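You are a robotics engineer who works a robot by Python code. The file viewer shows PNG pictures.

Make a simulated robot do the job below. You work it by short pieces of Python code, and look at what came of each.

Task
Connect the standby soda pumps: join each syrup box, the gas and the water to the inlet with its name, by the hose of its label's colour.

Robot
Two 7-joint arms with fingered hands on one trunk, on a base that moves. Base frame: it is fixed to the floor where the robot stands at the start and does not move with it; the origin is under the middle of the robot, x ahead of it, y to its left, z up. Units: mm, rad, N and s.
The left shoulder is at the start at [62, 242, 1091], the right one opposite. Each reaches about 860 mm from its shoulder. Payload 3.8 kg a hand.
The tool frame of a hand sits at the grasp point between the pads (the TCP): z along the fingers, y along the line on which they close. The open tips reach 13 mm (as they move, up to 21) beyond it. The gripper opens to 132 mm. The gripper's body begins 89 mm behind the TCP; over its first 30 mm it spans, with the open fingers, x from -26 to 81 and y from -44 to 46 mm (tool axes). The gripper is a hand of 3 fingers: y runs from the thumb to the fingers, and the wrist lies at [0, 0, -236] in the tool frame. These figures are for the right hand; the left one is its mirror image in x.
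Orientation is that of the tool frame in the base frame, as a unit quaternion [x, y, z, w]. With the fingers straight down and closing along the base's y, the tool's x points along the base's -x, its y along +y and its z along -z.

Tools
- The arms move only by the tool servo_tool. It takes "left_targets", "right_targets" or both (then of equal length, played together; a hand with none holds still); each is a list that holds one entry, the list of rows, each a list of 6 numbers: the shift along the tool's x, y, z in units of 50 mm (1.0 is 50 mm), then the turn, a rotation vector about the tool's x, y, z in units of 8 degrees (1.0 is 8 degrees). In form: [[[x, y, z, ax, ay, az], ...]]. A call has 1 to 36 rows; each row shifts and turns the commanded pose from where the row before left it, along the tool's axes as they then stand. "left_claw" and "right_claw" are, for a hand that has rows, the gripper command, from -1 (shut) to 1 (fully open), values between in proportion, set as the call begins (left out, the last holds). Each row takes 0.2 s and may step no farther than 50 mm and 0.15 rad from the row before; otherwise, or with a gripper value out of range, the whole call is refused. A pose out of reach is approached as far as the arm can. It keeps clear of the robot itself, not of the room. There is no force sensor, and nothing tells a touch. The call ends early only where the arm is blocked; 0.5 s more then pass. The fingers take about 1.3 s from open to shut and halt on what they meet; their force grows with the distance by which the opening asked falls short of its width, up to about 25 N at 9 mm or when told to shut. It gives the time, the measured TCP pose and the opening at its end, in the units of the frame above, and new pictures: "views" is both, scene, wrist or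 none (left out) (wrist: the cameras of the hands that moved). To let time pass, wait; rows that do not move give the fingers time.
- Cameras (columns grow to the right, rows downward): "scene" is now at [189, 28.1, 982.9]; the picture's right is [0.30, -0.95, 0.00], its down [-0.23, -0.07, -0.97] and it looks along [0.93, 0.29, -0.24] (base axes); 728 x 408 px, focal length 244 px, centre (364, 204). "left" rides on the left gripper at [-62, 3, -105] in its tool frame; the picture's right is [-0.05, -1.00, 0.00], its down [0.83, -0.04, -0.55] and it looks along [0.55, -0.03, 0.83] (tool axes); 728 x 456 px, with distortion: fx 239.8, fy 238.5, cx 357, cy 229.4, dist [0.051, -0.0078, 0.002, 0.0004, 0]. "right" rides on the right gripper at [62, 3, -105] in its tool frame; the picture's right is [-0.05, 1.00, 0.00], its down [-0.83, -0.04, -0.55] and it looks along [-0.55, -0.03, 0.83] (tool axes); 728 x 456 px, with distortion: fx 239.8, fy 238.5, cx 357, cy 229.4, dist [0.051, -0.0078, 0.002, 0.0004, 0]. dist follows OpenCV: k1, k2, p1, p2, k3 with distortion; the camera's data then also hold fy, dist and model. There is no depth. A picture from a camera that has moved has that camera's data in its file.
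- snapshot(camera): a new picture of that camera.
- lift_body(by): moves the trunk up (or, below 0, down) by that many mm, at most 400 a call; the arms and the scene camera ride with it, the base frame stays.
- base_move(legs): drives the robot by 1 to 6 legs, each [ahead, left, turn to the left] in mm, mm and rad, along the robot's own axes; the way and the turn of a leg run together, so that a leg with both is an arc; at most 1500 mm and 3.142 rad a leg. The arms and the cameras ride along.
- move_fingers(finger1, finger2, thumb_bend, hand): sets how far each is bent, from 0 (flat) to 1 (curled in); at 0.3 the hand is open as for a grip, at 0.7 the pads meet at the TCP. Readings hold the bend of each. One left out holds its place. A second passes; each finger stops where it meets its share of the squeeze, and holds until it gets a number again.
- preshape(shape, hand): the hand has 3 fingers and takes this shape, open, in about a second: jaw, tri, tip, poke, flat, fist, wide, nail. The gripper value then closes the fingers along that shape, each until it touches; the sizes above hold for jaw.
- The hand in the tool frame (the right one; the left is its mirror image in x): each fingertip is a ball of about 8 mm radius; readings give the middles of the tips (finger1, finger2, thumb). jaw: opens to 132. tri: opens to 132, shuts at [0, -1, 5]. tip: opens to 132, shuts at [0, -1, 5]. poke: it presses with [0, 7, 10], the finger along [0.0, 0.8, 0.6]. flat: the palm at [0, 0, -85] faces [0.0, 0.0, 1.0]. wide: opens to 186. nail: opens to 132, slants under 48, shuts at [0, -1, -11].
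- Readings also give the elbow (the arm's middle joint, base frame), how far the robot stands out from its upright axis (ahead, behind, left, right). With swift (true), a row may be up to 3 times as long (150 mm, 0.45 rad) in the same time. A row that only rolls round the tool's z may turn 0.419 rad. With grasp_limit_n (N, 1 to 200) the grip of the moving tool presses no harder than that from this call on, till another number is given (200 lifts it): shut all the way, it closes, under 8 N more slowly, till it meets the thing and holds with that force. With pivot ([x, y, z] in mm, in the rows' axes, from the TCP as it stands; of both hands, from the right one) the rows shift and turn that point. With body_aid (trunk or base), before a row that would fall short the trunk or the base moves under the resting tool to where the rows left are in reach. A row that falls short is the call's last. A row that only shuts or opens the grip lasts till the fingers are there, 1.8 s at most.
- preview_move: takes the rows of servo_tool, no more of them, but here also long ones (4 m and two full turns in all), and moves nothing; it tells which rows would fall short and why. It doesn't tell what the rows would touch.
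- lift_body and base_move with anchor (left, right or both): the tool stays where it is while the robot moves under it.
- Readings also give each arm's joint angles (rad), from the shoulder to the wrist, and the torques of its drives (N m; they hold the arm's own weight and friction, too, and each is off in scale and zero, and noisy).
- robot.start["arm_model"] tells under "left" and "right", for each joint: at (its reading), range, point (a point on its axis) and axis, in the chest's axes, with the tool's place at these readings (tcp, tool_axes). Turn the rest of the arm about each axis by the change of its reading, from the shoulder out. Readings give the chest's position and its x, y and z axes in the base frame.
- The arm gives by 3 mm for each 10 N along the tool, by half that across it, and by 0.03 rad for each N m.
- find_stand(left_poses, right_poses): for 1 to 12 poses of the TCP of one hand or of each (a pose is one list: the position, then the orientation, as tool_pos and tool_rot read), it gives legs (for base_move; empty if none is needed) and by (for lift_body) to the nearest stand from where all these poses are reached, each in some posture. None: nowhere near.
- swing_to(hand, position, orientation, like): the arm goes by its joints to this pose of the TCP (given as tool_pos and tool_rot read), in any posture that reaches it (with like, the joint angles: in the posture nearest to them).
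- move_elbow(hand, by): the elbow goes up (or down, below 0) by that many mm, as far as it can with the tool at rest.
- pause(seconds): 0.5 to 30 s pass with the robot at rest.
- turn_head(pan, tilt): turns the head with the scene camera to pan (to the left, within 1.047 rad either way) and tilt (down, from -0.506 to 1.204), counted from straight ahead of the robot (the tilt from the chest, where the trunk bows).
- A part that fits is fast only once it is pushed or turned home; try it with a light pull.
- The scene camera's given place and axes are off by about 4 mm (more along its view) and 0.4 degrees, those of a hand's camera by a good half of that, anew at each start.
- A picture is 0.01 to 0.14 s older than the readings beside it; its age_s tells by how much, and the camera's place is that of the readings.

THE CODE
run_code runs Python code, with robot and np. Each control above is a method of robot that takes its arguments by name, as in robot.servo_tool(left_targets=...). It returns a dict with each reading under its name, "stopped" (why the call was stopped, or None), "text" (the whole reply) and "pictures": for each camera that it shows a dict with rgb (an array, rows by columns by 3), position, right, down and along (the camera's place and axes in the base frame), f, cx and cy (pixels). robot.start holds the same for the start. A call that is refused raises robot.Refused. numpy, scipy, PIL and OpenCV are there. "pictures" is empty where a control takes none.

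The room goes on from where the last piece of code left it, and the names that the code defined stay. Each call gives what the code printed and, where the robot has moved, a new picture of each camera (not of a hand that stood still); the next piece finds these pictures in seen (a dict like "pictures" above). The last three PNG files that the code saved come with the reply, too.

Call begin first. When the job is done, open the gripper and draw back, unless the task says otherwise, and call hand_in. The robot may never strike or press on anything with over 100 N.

Request:
begin()

```text
The code runs in /workdir/runs/start0.
clock: 0.0
left_tool_pos: [221.0, 209.0, 1232.7]
left_tool_rot: [0.001, 1.0, 0.0, 0.0]
left_gripper_width: 131.9
left_shape: jaw
left_bend: [0.3, 0.3, 0.3]
left_fingertips: [[-12.5, 73.8, 5.0], [11.8, 74.6, 4.8], [-0.2, -75.2, 3.8]]
left_joint angles: [0.534, 2.41, 0.911, 1.89, -0.374, 1.92, -0.475]
left_joint torques: [3.53, 4.99, 2.04, -4.67, -0.1, 0.01, -0.01]
left_elbow: [85.6, 443.5, 1344.2]
right_tool_pos: [300.5, -49.7, 1197.9]
right_tool_rot: [0.001, 1.0, 0.001, 0.0]
right_gripper_width: 131.7
right_shape: jaw
right_bend: [0.3, 0.3, 0.3]
right_fingertips: [[12.0, 74.2, 5.2], [-12.6, 74.5, 4.7], [-0.2, -75.1, 4.5]]
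right_joint angles: [2.426, 0.855, -0.848, 1.824, 2.302, -2.011, 0.246]
right_joint torques: [11.22, 2.39, 4.91, -3.67, -0.06, 0.07, -0.07]
right_elbow: [339.6, -311.5, 1288.0]
trunk travel left (down, up): [-400.0, 82.0]
robot x, y, heading: [-0.5, 2.6, 0.002]
stands out: [415.0, 280.0, 520.0, 377.0]
chest position: [34.1, 0.1, 1100.6]
chest axes: [[0.9148, 0.0, -0.4039], [0.0, 1.0, 0.0], [0.4039, 0.0, 0.9148]]
head pan, tilt: [0.302, 0.244]
at 0 s; pictures: scene, right, left
```

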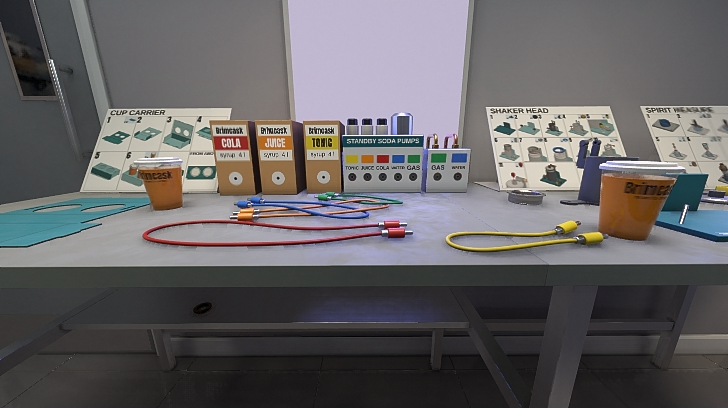

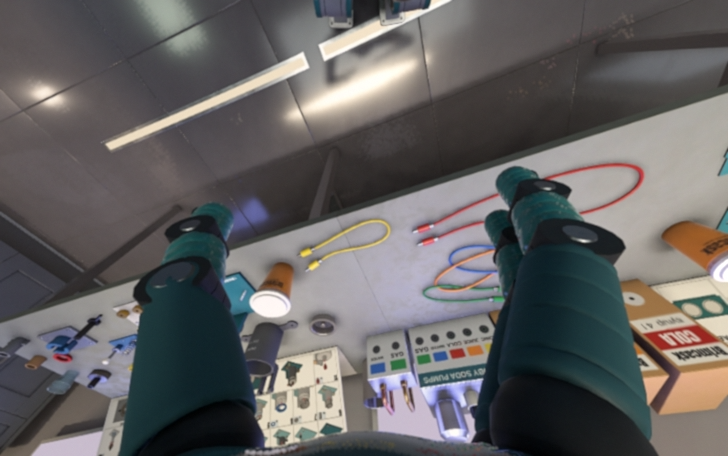

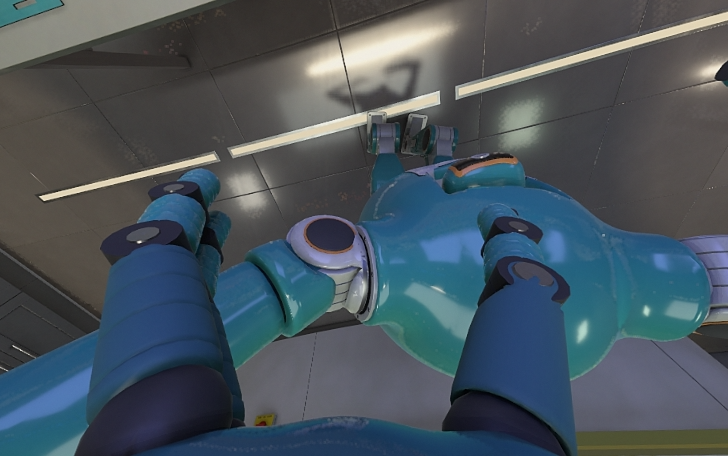

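```python
import pprint
for k,v in robot.start.items():
    if k not in('pictures','text'): print(k, v)
for k,p in robot.start['pictures'].items():
    print(k,{a:b for a,b in p.items() if a!='rgb'})
from PIL import Image
im=Image.fromarray(robot.start['pictures']['scene']['rgb'])
im.crop((130,90,630,270)).resize((2000,720),Image.LANCZOS).save('a.png')
print([m for m in dir(robot) if not m.startswith('_')])
```

```text
stopped None
clock 0.0
left_tool_pos [221.0, 209.0, 1232.7]
left_tool_rot [0.001, 1.0, 0.0, 0.0]
left_gripper_width 131.9
left_shape jaw
left_bend [0.3, 0.3, 0.3]
left_fingertips [[-12.5, 73.8, 5.0], [11.8, 74.6, 4.8], [-0.2, -75.2, 3.8]]
left_joint angles [0.534, 2.41, 0.911, 1.89, -0.374, 1.92, -0.475]
left_joint torques [3.53, 4.99, 2.04, -4.67, -0.1, 0.01, -0.01]
left_elbow [85.6, 443.5, 1344.2]
right_tool_pos [300.5, -49.7, 1197.9]
right_tool_rot [0.001, 1.0, 0.001, 0.0]
right_gripper_width 131.7
right_shape jaw
right_bend [0.3, 0.3, 0.3]
right_fingertips [[12.0, 74.2, 5.2], [-12.6, 74.5, 4.7], [-0.2, -75.1, 4.5]]
right_joint angles [2.426, 0.855, -0.848, 1.824, 2.302, -2.011, 0.246]
right_joint torques [11.22, 2.39, 4.91, -3.67, -0.06, 0.07, -0.07]
right_elbow [339.6, -311.5, 1288.0]
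trunk travel left (down, up) [-400.0, 82.0]
robot x, y, heading [-0.5, 2.6, 0.002]
stands out [415.0, 280.0, 520.0, 377.0]
chest position [34.1, 0.1, 1100.6]
chest axes [[0.9148, 0.0, -0.4039], [0.0, 1.0, 0.0], [0.4039, 0.0, 0.9148]]
head pan, tilt [0.302, 0.244]
arm_model {'left': {'at': [0.53459, 2.4096, 0.91054, 1.89019, -0.3728, 1.91969, -0.47525], 'range': [[-1.15192, 2.96706], [-0.40143, 2.56563], [-2.56563, 2.56563], [0.03491, 2.51327], [-2.86234, 2.86234], [-2.00713, 2.00713], [-3.00197, 3.00197]], 'point': [[20.0, 173.9, 0.0], [30.4, 242.1, 2.7], [5.1, 308.8, 68.0], [-48.5, 445.1, 242.3], [-29.8, 378.8, 314.4], [21.8, 209.8, 412.9], [44.0, 209.8, 362.6]], 'axis': [[0.0, -0.9553, -0.2955], [0.8604, -0.1506, 0.4868], [0.2614, -0.6895, -0.6754], [0.9478, 0.3156, 0.0447], [-0.2552, 0.8354, -0.4868], [0.8132, 0.4578, 0.3594], [-0.4043, 0.0003, 0.9146]], 'slides': [False, False, False, False, False, False, False], 'tcp': [117.4, 209.7, 196.8], 'tool_axes': [[-0.9146, -0.0003, -0.4043], [-0.0001, 1.0, -0.0004], [0.4043, -0.0003, -0.9146]]}, 'right': {'at': [2.42653, 0.85486, -0.84806, 1.82387, 2.30226, -2.0101, 0.24539], 'range': [[-1.15192, 2.96706], [-0.40143, 2.56563], [-2.56563, 2.56563], [0.03491, 2.51327], [-2.86234, 2.86234], [-2.00713, 2.00713], [-3.00197, 3.00197]], 'point': [[20.0, -173.9, 0.0], [33.4, -232.3, 34.2], [87.3, -262.7, 108.6], [206.0, -309.0, 297.2], [184.7, -228.3, 351.7], [109.3, -50.7, 412.9], [131.5, -50.6, 362.6]], 'axis': [[0.0, -0.9553, 0.2955], [0.755, -0.1938, -0.6264], [0.5573, -0.3136, 0.7688], [-0.7947, -0.4696, 0.3846], [-0.3723, 0.8776, 0.3021], [0.8876, 0.2415, 0.3921], [0.4037, 0.0017, -0.9149]], 'slides': [False, False, False, False, False, False, False], 'tcp': [204.8, -50.3, 196.7], 'tool_axes': [[-0.9149, 0.0015, -0.4037], [0.0007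, 1.0, 0.0021], [0.4037, 0.0017, -0.9149]]}}
scene {'position': array([189. ,  28.1, 982.9]), 'right': array([ 0.2981, -0.9545,  0.    ]), 'down': array([-0.2311, -0.0722, -0.9702]), 'along': array([ 0.9261,  0.2892, -0.2421]), 'f': 244.5, 'cx': 364.0, 'cy': 204.0, 'age_s': 0.106}
right {'position': array([ 238.5,  -46.7, 1303.1]), 'right': array([0.0519, 0.9987, 0.002 ]), 'down': array([ 0.8308, -0.0443,  0.5549]), 'along': array([ 0.5543, -0.0272, -0.8319]), 'f': 239.8, 'cx': 357.0, 'cy': 229.4, 'fy': 238.5, 'dist': array([ 0.051 , -0.0078,  0.002 ,  0.0004,  0.    ]), 'model': 'radial', 'age_s': 0.108}
left {'position': array([ 282.4,  213.2, 1339.7]), 'right': array([ 5.180e-02, -9.986e-01, -2.000e-04]), 'down': array([-0.8307, -0.0433,  0.5549]), 'along': array([-0.5541, -0.0286, -0.8319]), 'f': 239.8, 'cx': 357.0, 'cy': 229.4, 'fy': 238.5, 'dist': array([ 0.051 , -0.0078,  0.002 ,  0.0004,  0.    ]), 'model': 'radial', 'age_s': 0.084}
['Refused', 'start']
at 0 s; pictures: a.png
```

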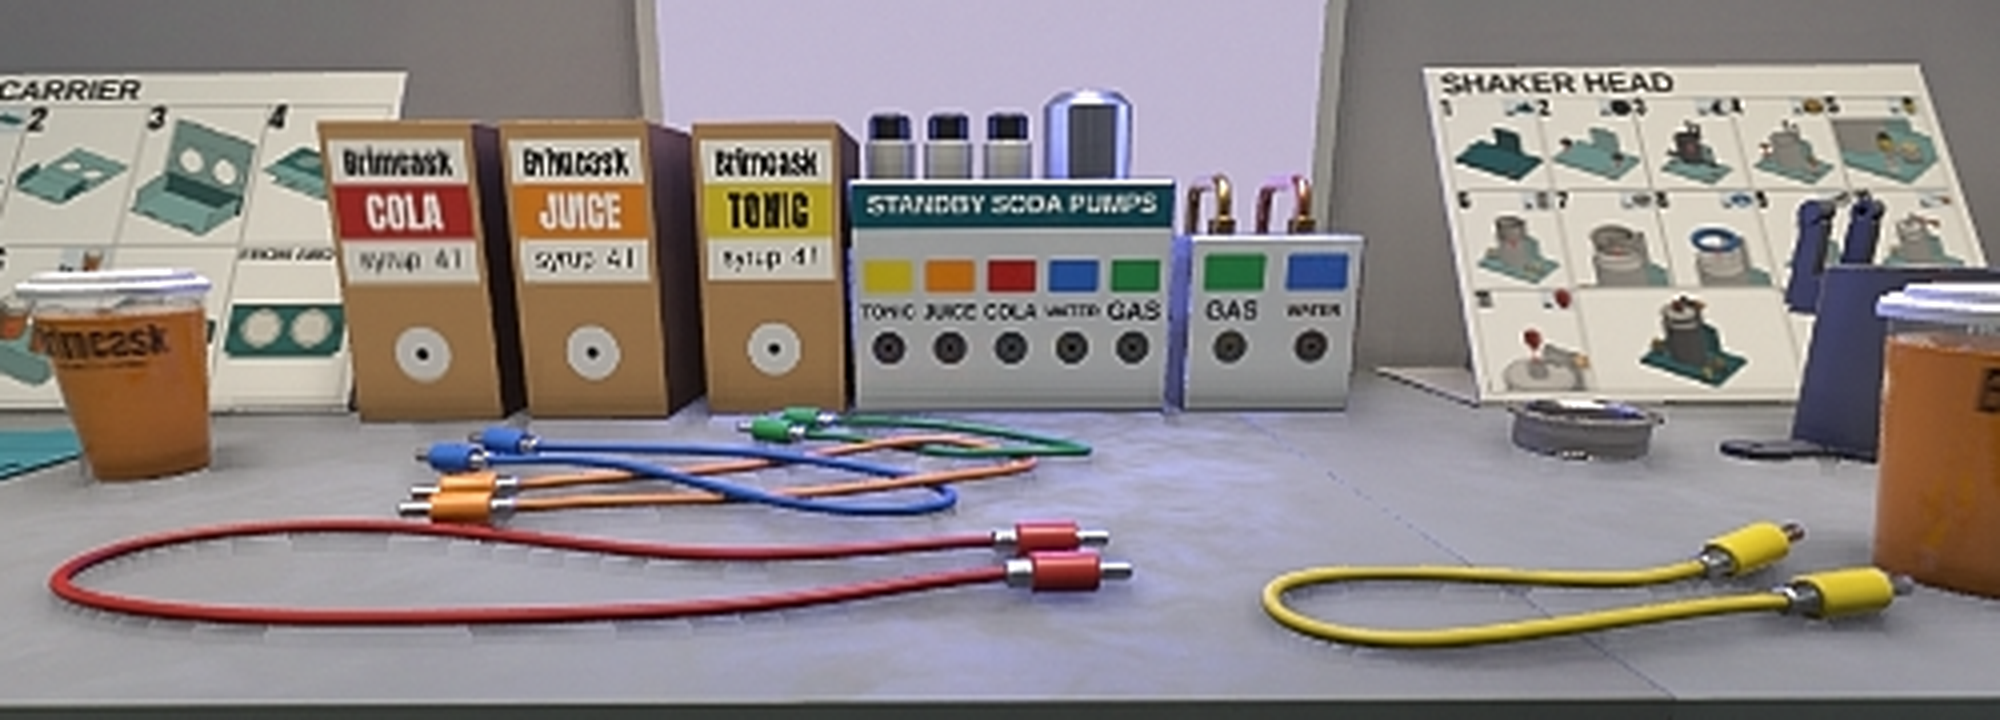

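```python
import cv2
from scipy.spatial.transform import Rotation as Rot
np.set_printoptions(precision=3,suppress=True,linewidth=160)
def camK(p): return np.array([[p['f'],0,p['cx']],[0,p.get('fy',p['f']),p['cy']],[0,0,1.]])
def camD(p): return np.array(p.get('dist',np.zeros(5)),float)
def camR(p):
    R=np.array([p['right'],p['down'],p['along']],float).T
    u,s,v=np.linalg.svd(R); return u@v
def ray(p,uv):
    n=cv2.undistortPointsIter(np.array([[uv]],float),camK(p),camD(p),None,None,(3,50,1e-9))[0,0]
    d=camR(p)@np.array([n[0],n[1],1]); return np.array(p['position'],float),d/np.linalg.norm(d)
def proj(p,X):
    X=np.atleast_2d(np.array(X,float)); Xc=(X-np.array(p['position']))@camR(p)
    return cv2.projectPoints(Xc,np.zeros(3),np.zeros(3),camK(p),camD(p))[0][:,0].squeeze()
def tri(obs):
    A=np.zeros((3,3));b=np.zeros(3);rs=[]
    for p,uv in obs:
        o,d=ray(p,uv);M=np.eye(3)-np.outer(d,d);A+=M;b+=M@o;rs.append((o,M))
    X=np.linalg.solve(A,b)
    return X,[round(float(np.linalg.norm(M@(X-o))),1) for o,M in rs]
def onz(p,uv,z):
    o,d=ray(p,uv); return o+d*(z-o[2])/d[2]
def onplane(p,uv,P,n):
    o,d=ray(p,uv); return o+d*((P-o)@n)/(d@n)
def crop(p,box,s,name,grid=0):
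    im=Image.fromarray(p['rgb']).crop(box); im=im.resize((im.width*s,im.height*s),Image.BICUBIC)
    if grid:
        from PIL import ImageDraw
        d=ImageDraw.Draw(im)
        for x in range((box[0]//grid+1)*grid,box[2],grid):
            X=(x-box[0]+.5)*s; d.line([X,0,X,8],fill=(255,255,0)); d.text((X+2,8),str(x),fill=(255,255,0))
        for y in range((box[1]//grid+1)*grid,box[3],grid):
            Y=(y-box[1]+.5)*s; d.line([0,Y,8,Y],fill=(255,255,0)); d.text((10,Y-4),str(y),fill=(255,255,0))
    im.save(name)
S0=robot.start['pictures']['scene'];R0=robot.start['pictures']['right']
for n,a,b in [('y1',(566,227),(306,252)),('y2',(592,238),(314,265)),('r1',(392,224),(428,242)),('r2',(396,233),(422,229)),('rloop',(144,236),(642,174)),('yloop',(447,240),(389,228)),('gas',(437,176),(395,345)),('water',(457,176),(376,349)),('gasin',(413,176),(421,340))]:
    print(n,tri([(S0,a),(R0,b)]))
crop(R0,(280,150,660,456),4,'a.png',20)
```

```text
y1 (array([ 597.618, -169.57 ,  861.793]), [16.4, 16.4])
y2 (array([ 636.614, -188.39 ,  844.652]), [15.3, 15.3])
r1 (array([586.723, 102.622, 847.294]), [1.0, 1.0])
r2 (array([550.409,  87.454, 845.094]), [0.7, 0.7])
rloop (array([451.577, 505.003, 828.42 ]), [0.3, 0.3])
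yloop (array([543.439,  11.705, 845.484]), [0.2, 0.2])
gas (array([942.396,  34.712, 887.618]), [2.5, 2.5])
water (array([961.89 , -22.305, 887.315]), [2.9, 2.9])
gasin (array([915.66 , 105.684, 889.195]), [1.4, 1.4])
at 0 s; pictures: a.png
```

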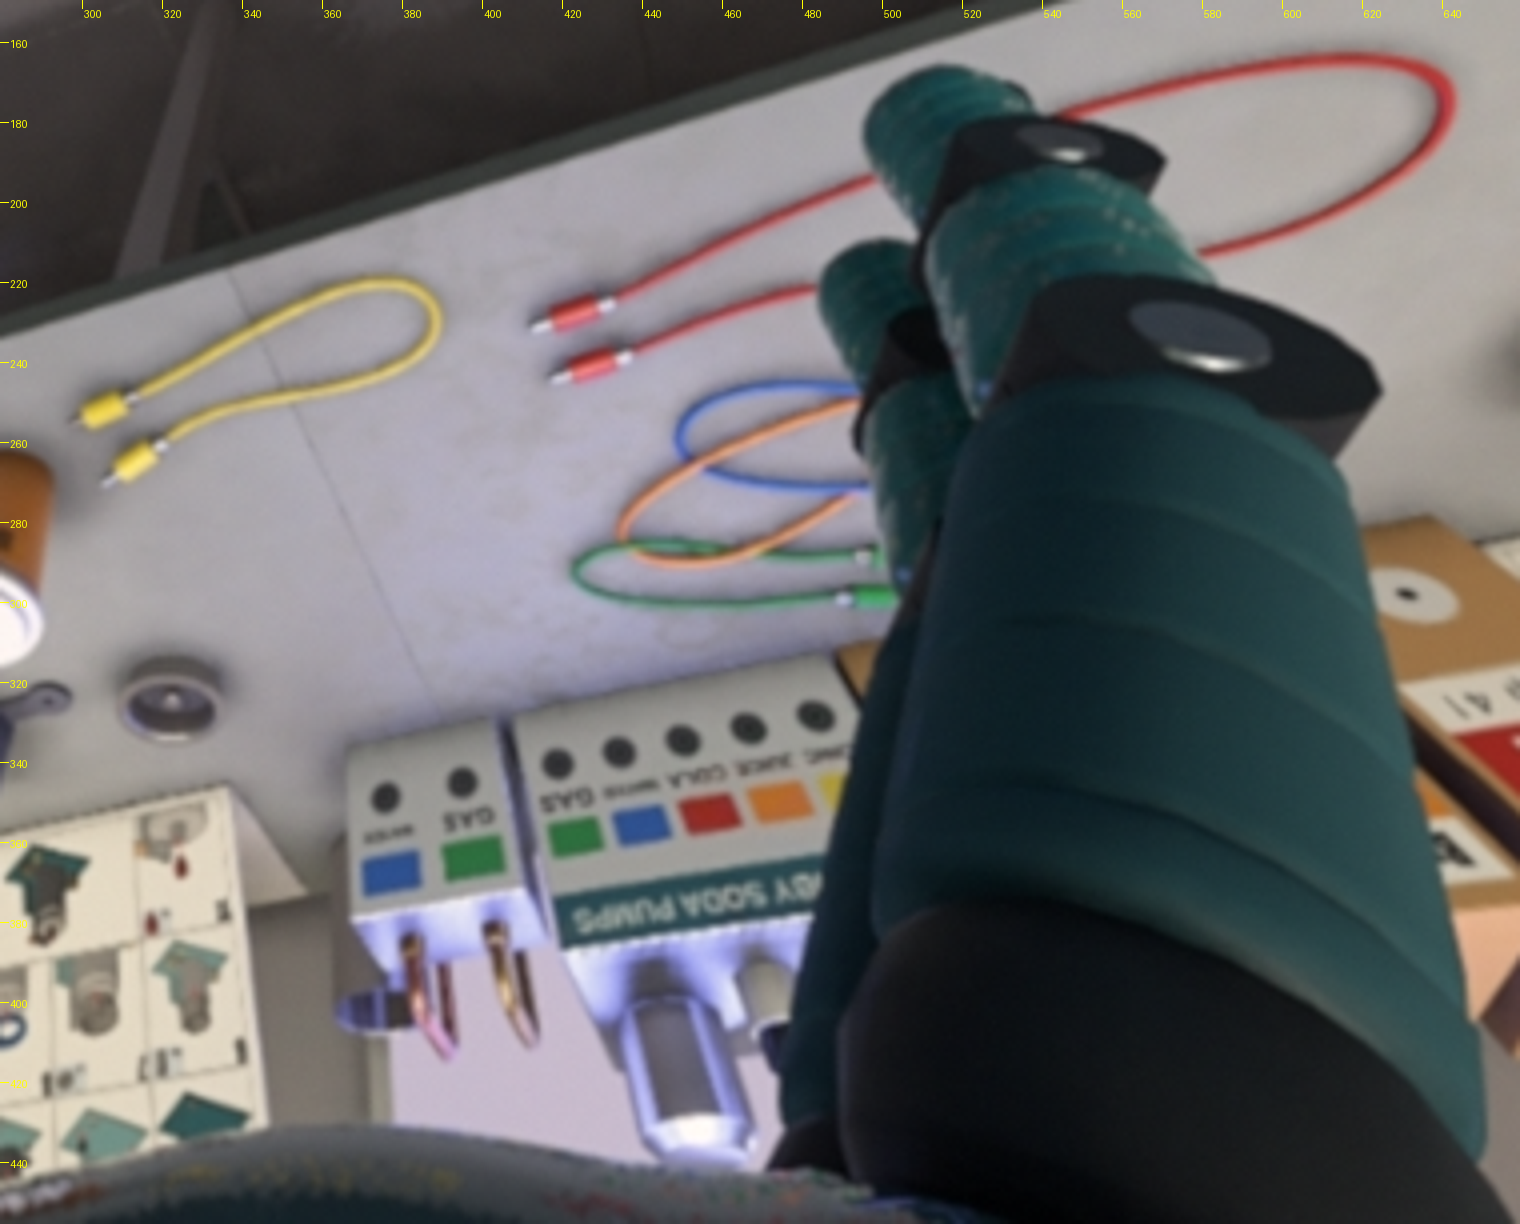

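```python
for uv in [(20,267),(364,265),(700,264)]: print('edge',onz(S0,uv,838))
r=robot.turn_head(pan=0.3,tilt=1.1)
Image.fromarray(r['pictures']['scene']['rgb']).resize((1456,816),Image.BICUBIC).save('a.png')
Sd=r['pictures']['scene']
print(r['text'])
r=robot.turn_head(pan=0.3,tilt=0.3)
```

```text
edge [320.66  503.191 838.   ]
edge [448.906 109.266 838.   ]
edge [ 574.965 -285.795  838.   ]
clock: 1.5
left_tool_pos: [221.0, 209.0, 1232.7]
left_tool_rot: [0.001, 1.0, 0.0, 0.0]
left_gripper_width: 131.9
left_shape: jaw
left_bend: [0.3, 0.3, 0.3]
left_fingertips: [[-12.5, 73.8, 5.0], [11.8, 74.6, 4.8], [-0.2, -75.2, 3.8]]
left_joint angles: [0.534, 2.41, 0.911, 1.89, -0.374, 1.92, -0.475]
left_joint torques: [3.53, 4.94, 1.96, -4.57, -0.08, 0.02, 0.0]
left_elbow: [85.6, 443.5, 1344.2]
right_tool_pos: [300.5, -49.7, 1197.9]
right_tool_rot: [0.001, 1.0, 0.001, 0.0]
right_gripper_width: 131.7
right_shape: jaw
right_bend: [0.3, 0.3, 0.3]
right_fingertips: [[12.0, 74.2, 5.2], [-12.6, 74.5, 4.7], [-0.2, -75.1, 4.5]]
right_joint angles: [2.426, 0.855, -0.848, 1.824, 2.302, -2.011, 0.246]
right_joint torques: [11.41, 2.27, 4.83, -3.57, -0.04, 0.06, -0.04]
right_elbow: [339.6, -311.5, 1288.0]
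trunk travel left (down, up): [-400.0, 82.0]
robot x, y, heading: [-0.5, 2.6, 0.002]
stands out: [415.0, 280.0, 520.0, 377.0]
chest position: [34.1, 0.1, 1100.6]
chest axes: [[0.9148, 0.0, -0.4039], [0.0, 1.0, 0.0], [0.4039, 0.0, 0.9148]]
head pan, tilt: [0.3, 0.998]
cut short: leg 1
at 3 s; pictures: scene, a.png
```

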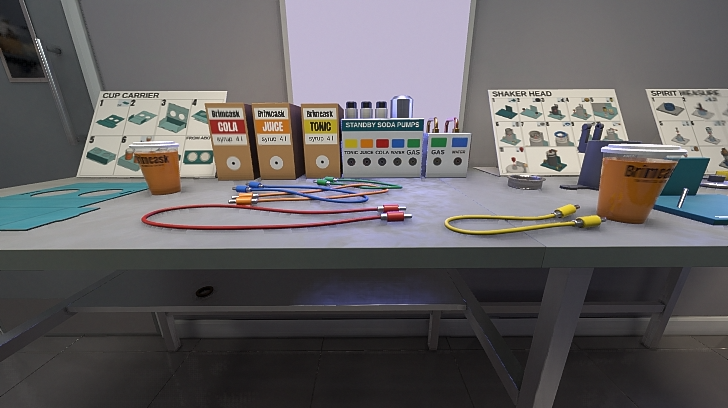

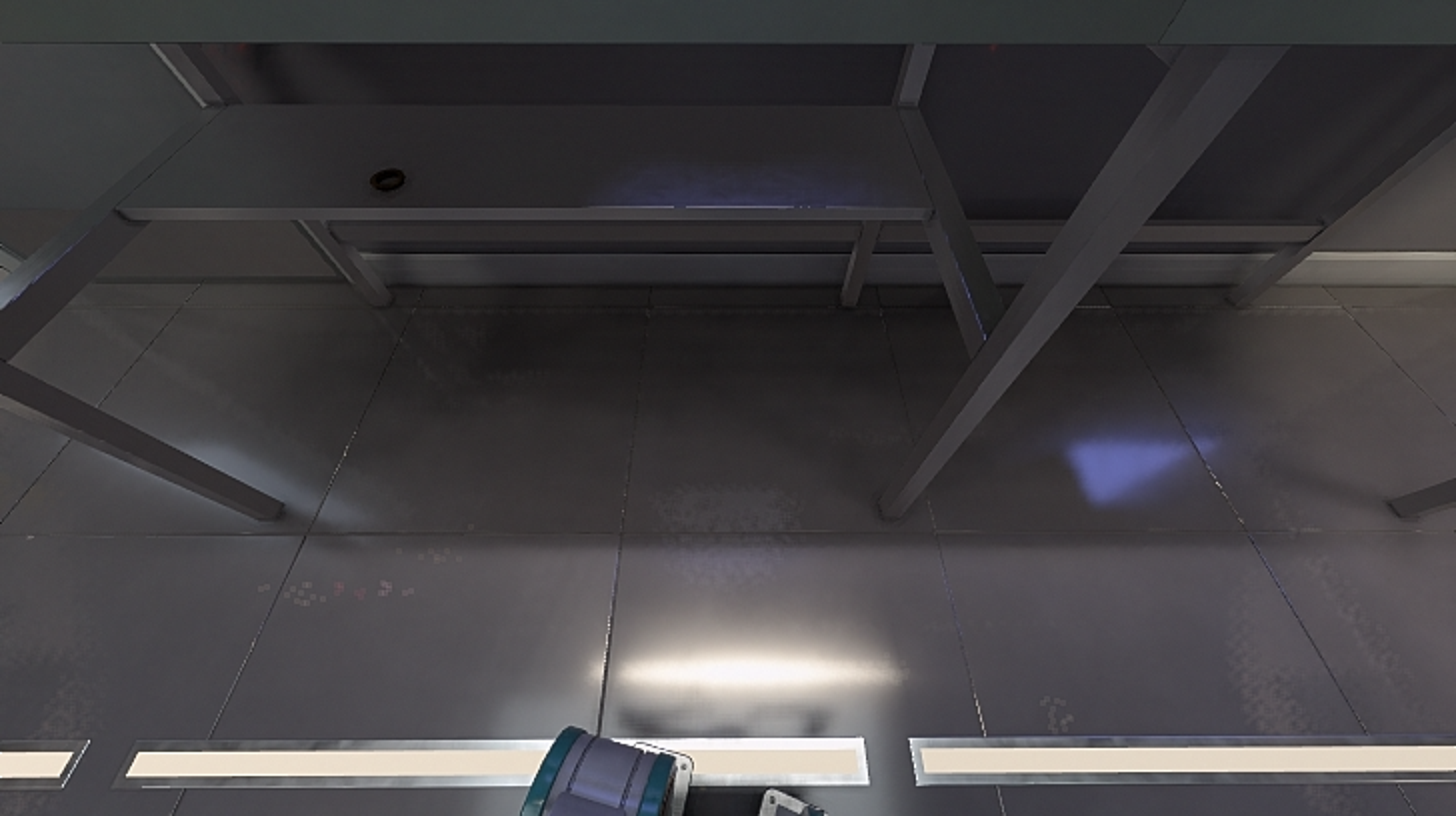

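```python
TH=0.312
def setT(th):
    global TH,RT
    TH=th; RT=Rot.from_euler('z',th).as_matrix()
setT(0.312)
toT=lambda X: np.array(X,float)@RT
frT=lambda X: np.array(X,float)@RT.T
for n,uv in [('legR',(445,259)),('legL',(135,259))]: print(n,toT(onz(Sd,uv,0)))
for n,uv in [('colaBL',(220,194.5)),('colaBR',(255,194)),('juiceBL',(262,194)),('juiceBR',(297,193.5)),('tonBL',(306,193)),('tonBR',(341,192.5)),('pumpBL',(344,192.5)),('pumpBR',(421,192.5)),('gBL',(426,192.5)),('gBR',(466,192.5)),('cupR',(627,238)),('cupL',(167,209))]: print(n,toT(onz(S0,uv,838)))
for n,uv in [('r1',(392,224)),('r2',(396,233)),('y1',(566,227)),('y2',(592,238)),('b1',(255,200)),('b2',(243,204)),('o1',(246,212)),('o2',(245,217)),('g1',(331,195)),('g2',(323,197))]: print(n,toT(onz(S0,uv,847)))
P=frT([905,0,0]);nrm=frT([1,0,0])
for n,uv in [('cola',(235.5,178.5)),('juice',(278,178)),('tonic',(323.3,177)),('pT',(352,177)),('pJ',(367.5,177)),('pC',(382.7,177)),('pW',(398,176.7)),('pG',(413,176.7)),('gas',(437.3,176.5)),('water',(457.5,176.5)),('boxtop',(280,120)),('pumptop',(380,135))]: print(n,toT(onplane(S0,uv,P,nrm)))
```

```text
legR [ 495.823 -350.785    0.   ]
legL [510.086 857.481   0.   ]
colaBL [886.735 379.705 838.   ]
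colaBR [892.987 281.278 838.   ]
juiceBL [892.798 260.788 838.   ]
juiceBR [899.173 160.207 838.   ]
tonBL [906.391 135.245 838.   ]
tonBR [913.032  31.363 838.   ]
pumpBL [912.948  22.315 838.   ]
pumpBR [ 910.806 -209.927  838.   ]
gBL [ 910.667 -225.008  838.   ]
gBR [ 909.554 -345.658  838.   ]
cupR [ 544.592 -448.009  838.   ]
cupL [726.538 409.397 838.   ]
r1 [589.812 -83.419 847.   ]
r2 [546.239 -84.398 847.   ]
y1 [ 571.586 -371.639  847.   ]
y2 [ 522.952 -370.526  847.   ]
b1 [776.13 231.05 847.  ]
b2 [735.638 241.418 847.   ]
o1 [668.228 203.757 847.   ]
o2 [633.548 189.794 847.   ]
g1 [833.988  51.592 847.   ]
g2 [809.023  69.279 847.   ]
cola [905.    338.515 881.954]
juice [905.    214.29  883.266]
tonic [905.     81.519 886.042]
pT [905.     -2.678 885.938]
pJ [905.    -48.227 885.881]
pC [905.    -92.947 885.825]
pW [ 905.    -137.983  886.655]
pG [ 905.    -182.204  886.6  ]
gas [ 905.    -253.906  887.103]
water [ 905.    -313.635  887.03 ]
boxtop [ 905.     195.053 1044.754]
pumptop [ 905.     -83.112 1004.779]
at 3 s; pictures: none, as the robot has not moved
```

```python
r=robot.turn_head(pan=0.0,tilt=0.4)
r=robot.base_move(legs=[[0,0,0.312],[180,0,0]])
print(r['text'])
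```

```text
clock: 7.3
left_tool_pos: [313.1, 320.9, 1233.3]
left_tool_rot: [-0.156, 0.988, 0.001, 0.001]
left_gripper_width: 131.9
left_shape: jaw
left_bend: [0.3, 0.3, 0.3]
left_fingertips: [[-12.5, 73.8, 5.0], [11.8, 74.6, 4.8], [-0.2, -75.2, 3.8]]
left_joint angles: [0.534, 2.41, 0.911, 1.89, -0.374, 1.92, -0.475]
left_joint torques: [3.57, 4.59, 2.03, -4.46, -0.11, -0.01, -0.01]
left_elbow: [115.5, 505.6, 1343.8]
right_tool_pos: [469.3, 98.7, 1198.0]
right_tool_rot: [-0.155, 0.988, 0.001, 0.0]
right_gripper_width: 131.7
right_shape: jaw
right_bend: [0.3, 0.3, 0.3]
right_fingertips: [[12.0, 74.2, 5.2], [-12.6, 74.5, 4.7], [-0.2, -75.1, 4.5]]
right_joint angles: [2.426, 0.855, -0.848, 1.824, 2.302, -2.011, 0.246]
right_joint torques: [11.23, 2.61, 4.76, -3.44, -0.07, 0.06, -0.05]
right_elbow: [589.1, -134.0, 1289.3]
trunk travel left (down, up): [-400.0, 82.0]
robot x, y, heading: [169.6, 52.9, 0.311]
stands out: [415.0, 280.0, 520.0, 377.0]
chest position: [200.4, 64.7, 1100.7]
chest axes: [[0.8707, 0.2811, -0.4035], [-0.3072, 0.9516, 0.0], [0.384, 0.124, 0.915]]
head pan, tilt: [0.002, 0.401]
at 7 s; pictures: scene, right, left
```

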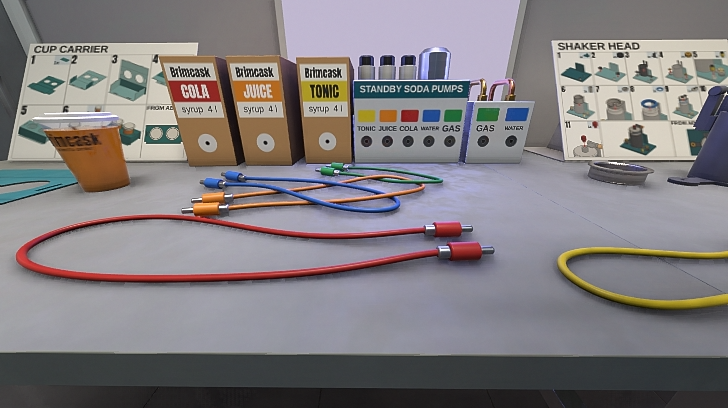

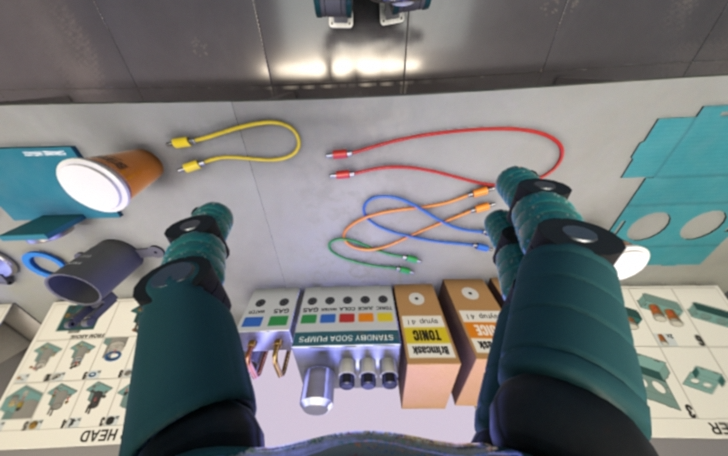

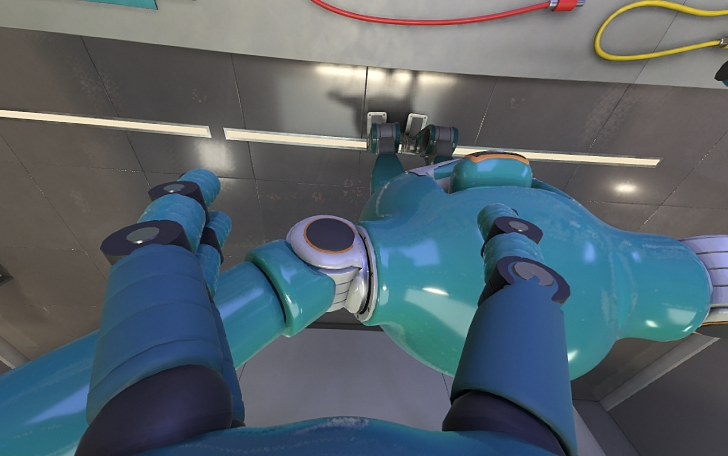

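```python
AM=robot.start['arm_model']
ST=dict(r)
LOG=[]
def upd(r):
    for k,v in r.items():
        if k not in('pictures',): ST[k]=v
    if r.get('stopped'): print('STOPPED:',r['stopped'])
    return r
def pose(h): return np.array(ST[h+'_tool_pos'],float),Rot.from_quat(ST[h+'_tool_rot']).as_matrix()
def chest():
    R=np.array(ST['chest axes'],float).T; u,s,v=np.linalg.svd(R); return np.array(ST['chest position'],float),u@v
def fk(h,q,pts=False):
    m=AM[h];R=np.eye(3);t=np.zeros(3);P=[];A=[]
    for i in range(7):
        a=np.array(m['axis'][i]);a=a/np.linalg.norm(a);p=np.array(m['point'][i])
        P.append(R@p+t);A.append(R@a)
        Ri=Rot.from_rotvec(a*(q[i]-m['at'][i])).as_matrix()
        t=R@(p-Ri@p)+t;R=R@Ri
    c,C=chest()
    X=C@(R@np.array(m['tcp'])+t)+c; Rt=C@R@np.array(m['tool_axes']).T
    if pts: return X,Rt,np.array(P)@C.T+c,np.array(A)@C.T
    return X,Rt
def ik(h,X,R,q0,it=100,center=0.0):
    rg=np.array(AM[h]['range']);q=np.array(q0,float);mid=rg.mean(1);half=(rg[:,1]-rg[:,0])/2
    for k in range(it):
        x,r_,P,A=fk(h,q,True)
        e=np.r_[(X-x)/200,Rot.from_matrix(R@r_.T).as_rotvec()]
        J=np.vstack([np.cross(A,x-P).T/200,A.T])
        Jp=J.T@np.linalg.inv(J@J.T+1e-3*np.eye(6))
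        dq=Jp@e
        if center and k<it-10: dq+=(np.eye(7)-Jp@J)@(-center*((q-mid)/half)**3)
        n=np.abs(dq).max()
        if n>.3:dq*=.3/n
        q=np.clip(q+dq,rg[:,0]+.02,rg[:,1]-.02)
        if not center and np.linalg.norm(e)<1e-4:break
    return q,np.linalg.norm(e)*200,np.minimum(q-rg[:,0],rg[:,1]-q).min()
def ori(h,yaw,tilt,roll=0):
    y=np.radians(yaw)+TH;a=np.radians(tilt);d=np.array([np.cos(y),np.sin(y),0]);up=np.array([0,0,1.])
    z=d*np.sin(a)-up*np.cos(a);x=(d*np.cos(a)+up*np.sin(a))*(-1 if h=='right' else 1)
    R=np.array([x,np.cross(z,x),z]).T
    return Rot.from_rotvec(d*np.radians(roll)).as_matrix()@R
for h in('left','right'):
    x,R_,P,A=fk(h,ST[h+'_joint angles'],True);print(x,pose(h)[0],toT(P))
rng=np.random.default_rng(0)
for h,sg in(('right',-1),('left',1)):
  for X,yaw in(([880,sg*100,890],0),([700,sg*0,850],-sg*90),([700,sg*200,850],-sg*90),([700,-sg*200,850],-sg*90)):
    sols=[]
    for k in range(12):
        rg=np.array(AM[h]['range']);q,e,m=ik(h,frT(X),ori(h,yaw,20),rng.uniform(rg[:,0],rg[:,1]),80,.3)
        if e<1 and not any(np.abs(q-s).max()<.3 for s in sols):
            sols.append(q);print(h,X,yaw,q,round(m,2),toT(fk(h,q,True)[2][3]))
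```

```text
[ 313.963  321.821 1233.395] [ 313.1  320.9 1233.3] [[ 228.837  173.966 1092.628]
 [ 239.411  242.171 1090.9  ]
 [ 242.615  308.841 1160.885]
 [ 263.919  445.065 1342.048]
 [ 310.143  378.759 1400.449]
 [ 397.146  209.758 1469.696]
 [ 397.202  209.816 1414.715]]
[ 469.954   98.592 1197.912] [ 469.3   98.7 1198. ] [[ 228.933 -173.834 1092.632]
 [ 255.015 -232.229 1118.508]
 [ 334.376 -262.627 1164.795]
 [ 519.145 -308.924 1289.376]
 [ 521.66  -228.221 1347.833]
 [ 477.378  -50.624 1434.265]
 [ 477.396  -50.571 1379.283]]
right [880, -100, 890] 0 [ 1.57  -0.045  0.394  1.093 -0.308 -1.793 -1.484] 0.21 [ 535.356 -134.689  975.319]
right [880, -100, 890] 0 [ 1.97   0.714 -1.434  1.109 -1.707  1.258  2.439] 0.56 [ 574.184 -296.194 1131.635]
right [880, -100, 890] 0 [ 1.831  0.674 -1.141  1.106  1.215 -1.408 -0.742] 0.6 [ 574.492 -296.556 1092.554]
right [700, 0, 850] 90 [ 1.673  0.783 -1.113  1.617  1.559 -1.314 -1.982] 0.69 [ 557.981 -343.721 1057.135]
right [700, 0, 850] 90 [ 1.834  0.835 -1.355  1.621 -1.437  1.144  1.149] 0.86 [ 561.751 -344.272 1103.468]
right [700, -200, 850] 90 [ 2.287 -0.205  2.184  1.725  1.682  1.622 -1.033] 0.2 [ 522.544  -50.859 1143.008]
right [700, -200, 850] 90 [ 1.614  1.294 -1.219  1.73  -1.307  1.202  0.748] 0.78 [ 475.082 -474.718 1108.211]
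right [700, -200, 850] 90 [ 2.049 -0.307  1.834  1.732 -1.261 -1.873  2.162] 0.09 [ 516.786  -44.511 1073.094]
right [700, 200, 850] 90 [ 1.849  0.192 -1.112  1.034  1.446 -1.324 -1.958] 0.59 [ 564.308 -147.001 1056.426]
right [700, 200, 850] 90 [ 2.008  0.245 -1.419  1.038 -1.386  1.135  1.178] 0.65 [ 569.091 -148.006 1103.379]
left [880, 100, 890] 0 [ 1.972  0.712 -1.439  1.106 -1.703  1.256  2.437] 0.56 [ 574.163  295.702 1132.126]
left [880, 100, 890] 0 [ 1.828  0.67  -1.133  1.104  1.209 -1.411 -0.745] 0.6 [ 574.448  296.077 1091.547]
left [880, 100, 890] 0 [ 2.064 -0.343  1.626  1.106  1.876  1.366  1.245] 0.06 [ 509.404   33.903 1080.325]
left [880, 100, 890] 0 [ 1.826 -0.302  1.129  1.103  2.204  1.569  1.348] 0.1 [ 515.512   57.589 1027.948]
left [700, 0, 850] -90 [ 1.833  0.833 -1.354  1.62  -1.437  1.145  1.149] 0.86 [ 561.781  344.036 1103.214]
left [700, 200, 850] -90 [ 1.399  1.215 -0.895  1.723  1.702 -1.367 -2.359] 0.64 [ 472.1    474.123 1061.649]
left [700, 200, 850] -90 [ 1.616  1.293 -1.221  1.73  -1.307  1.201  0.748] 0.78 [ 475.282  474.617 1108.426]
left [700, 200, 850] -90 [ 2.201 -0.254  2.054  1.728 -1.384 -1.721  2.124] 0.15 [ 520.281   45.759 1116.053]
left [700, 200, 850] -90 [ 2.287 -0.206  2.184  1.725  1.683  1.623 -1.032] 0.2 [ 522.303   50.862 1142.771]
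left [700, -200, 850] -90 [ 2.01   0.243 -1.424  1.035 -1.38   1.132  1.176] 0.64 [ 568.788  147.492 1104.094]
left [700, -200, 850] -90 [ 1.85   0.19  -1.111  1.032  1.446 -1.324 -1.959] 0.59 [ 564.017  146.631 1056.413]
at 7 s; pictures: none, as the robot has not moved
```

```python
def rows_to(X0,R0_,X1,R1,step=40,astep=0.13,nmin=1):
    rv=Rot.from_matrix(R0_.T@R1).as_rotvec()
    n=int(max(nmin,np.ceil(np.linalg.norm(X1-X0)/step),np.ceil(np.linalg.norm(rv)/astep)))
    rows=[];R=R0_.copy();dR=Rot.from_rotvec(rv/n).as_matrix()
    for i in range(n):
        rows.append(list(R.T@((X1-X0)/n)/50)+list(rv/n/np.radians(8)));R=R@dR
    return [[float(v) for v in w] for w in rows]
PIC={}
def servo(h,rows,claw=None,views=None,**kw):
    a={h+'_targets':[rows]}
    if claw is not None:a[h+'_claw']=float(claw)
    if views:a['views']=views
    r=upd(robot.servo_tool(**a,**kw))
    for line in r['text'].split('\n'):
        if any(w in line for w in('short','block','stop','fell')):print('!!',line)
    return r
def go(h,XT,R=None,step=40,astep=.13,claw=None,nmin=1,**kw):
    X0,R0_=pose(h);X1=frT(XT) if XT is not None else X0
    if R is None:R=R0_
    rows=rows_to(X0,R0_,X1,R,step,astep,nmin)
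    for i in range(0,len(rows),36):
        r=servo(h,rows[i:i+36],claw,**kw)
        if r.get('stopped'):break
    return r
def show(h):
    X,R=pose(h);RTt=RT.T@R;sg=-1 if h=='right' else 1
    z=RTt[:,2];f=sg*RTt[:,0]
    print(h,'T',toT(X).round(1),'yaw %.1f tilt %.1f roll %.1f'%(np.degrees(np.arctan2(f[1],f[0])),np.degrees(np.arcsin(f[2])),np.degrees(np.arcsin(RTt[2,1]))),'w',ST[h+'_gripper_width'],'q',ST[h+'_joint angles'],'elbow',toT(ST[h+'_elbow']).round(0))
def snap(c):
    r=robot.snapshot(camera=c);upd(r);p=r['pictures'][c];p=dict(p)
    if c!='scene':p['tool']=pose(c)
    return p
def swing(h,XT,R,like=None):
    if like is None:like=[1.83,0.8,-1.14,1.5,1.4,-1.5,-0.7]
    q,e,m=ik(h,frT(XT),R,like);print('ik',q,e,m)
    r=upd(robot.swing_to(hand=h,position=list(frT(XT)),orientation=list(Rot.from_matrix(R).as_quat()),like=[float(v) for v in q]));show(h);return r
swing('right',[640,-200,1060],ori('right',0,25))
swing('left',[640,200,1060],ori('left',0,25))
```

```text
ik [ 1.934  1.393 -0.895  2.22   1.614 -1.706 -0.28 ] 0.0005354762344719173 0.2935105131096232
right T [ 638.7 -200.7 1060.5] yaw 0.0 tilt 25.0 roll 0.0 w 131.7 q [1.909, 1.382, -0.853, 2.218, 1.609, -1.731, -0.279] elbow [ 462. -477. 1184.]
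ik [ 1.941  1.387 -0.894  2.219  1.616 -1.712 -0.274] 0.0005336897426755135 0.2943230452523684
left T [ 639.8  200.3 1060.6] yaw -0.2 tilt 24.9 roll -0.1 w 131.9 q [1.95, 1.389, -0.894, 2.217, 1.621, -1.716, -0.279] elbow [ 459.  475. 1191.]
at 15 s; pictures: scene, right, left
```

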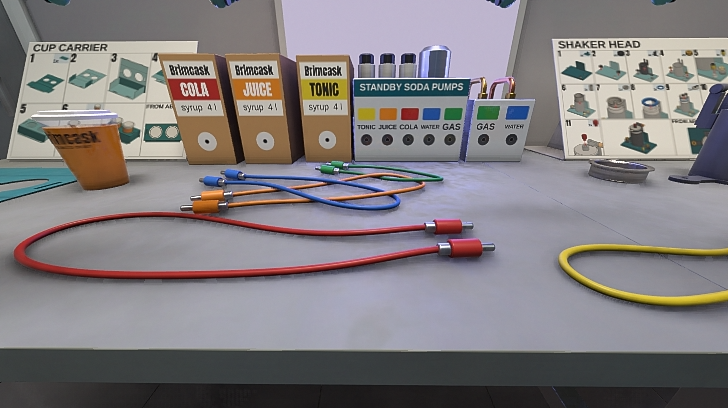

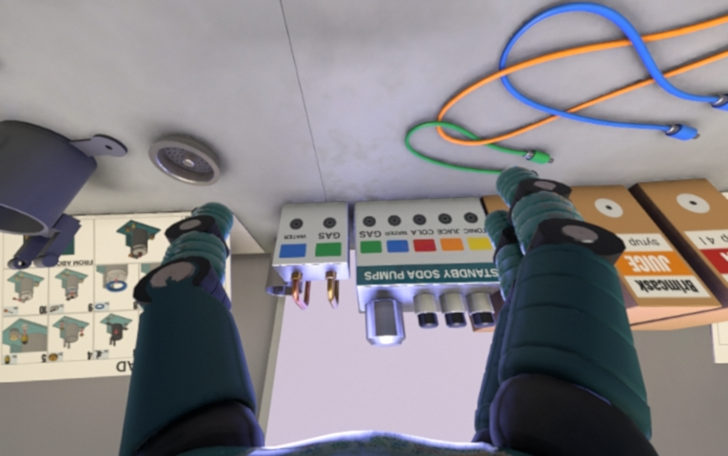

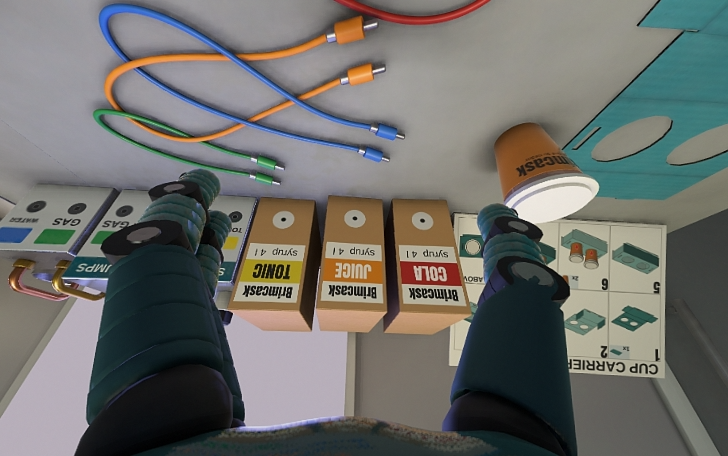

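```python
L1=snap('left');R1=snap('right');S1=snap('scene')
crop(L1,(80,0,420,200),5,'a.png',20)
crop(S1,(400,200,520,280),12,'b.png',10)
crop(S1,(180,100,540,225),5,'c.png',20)
```

```text
at 15 s; pictures: a.png, b.png, c.png
```

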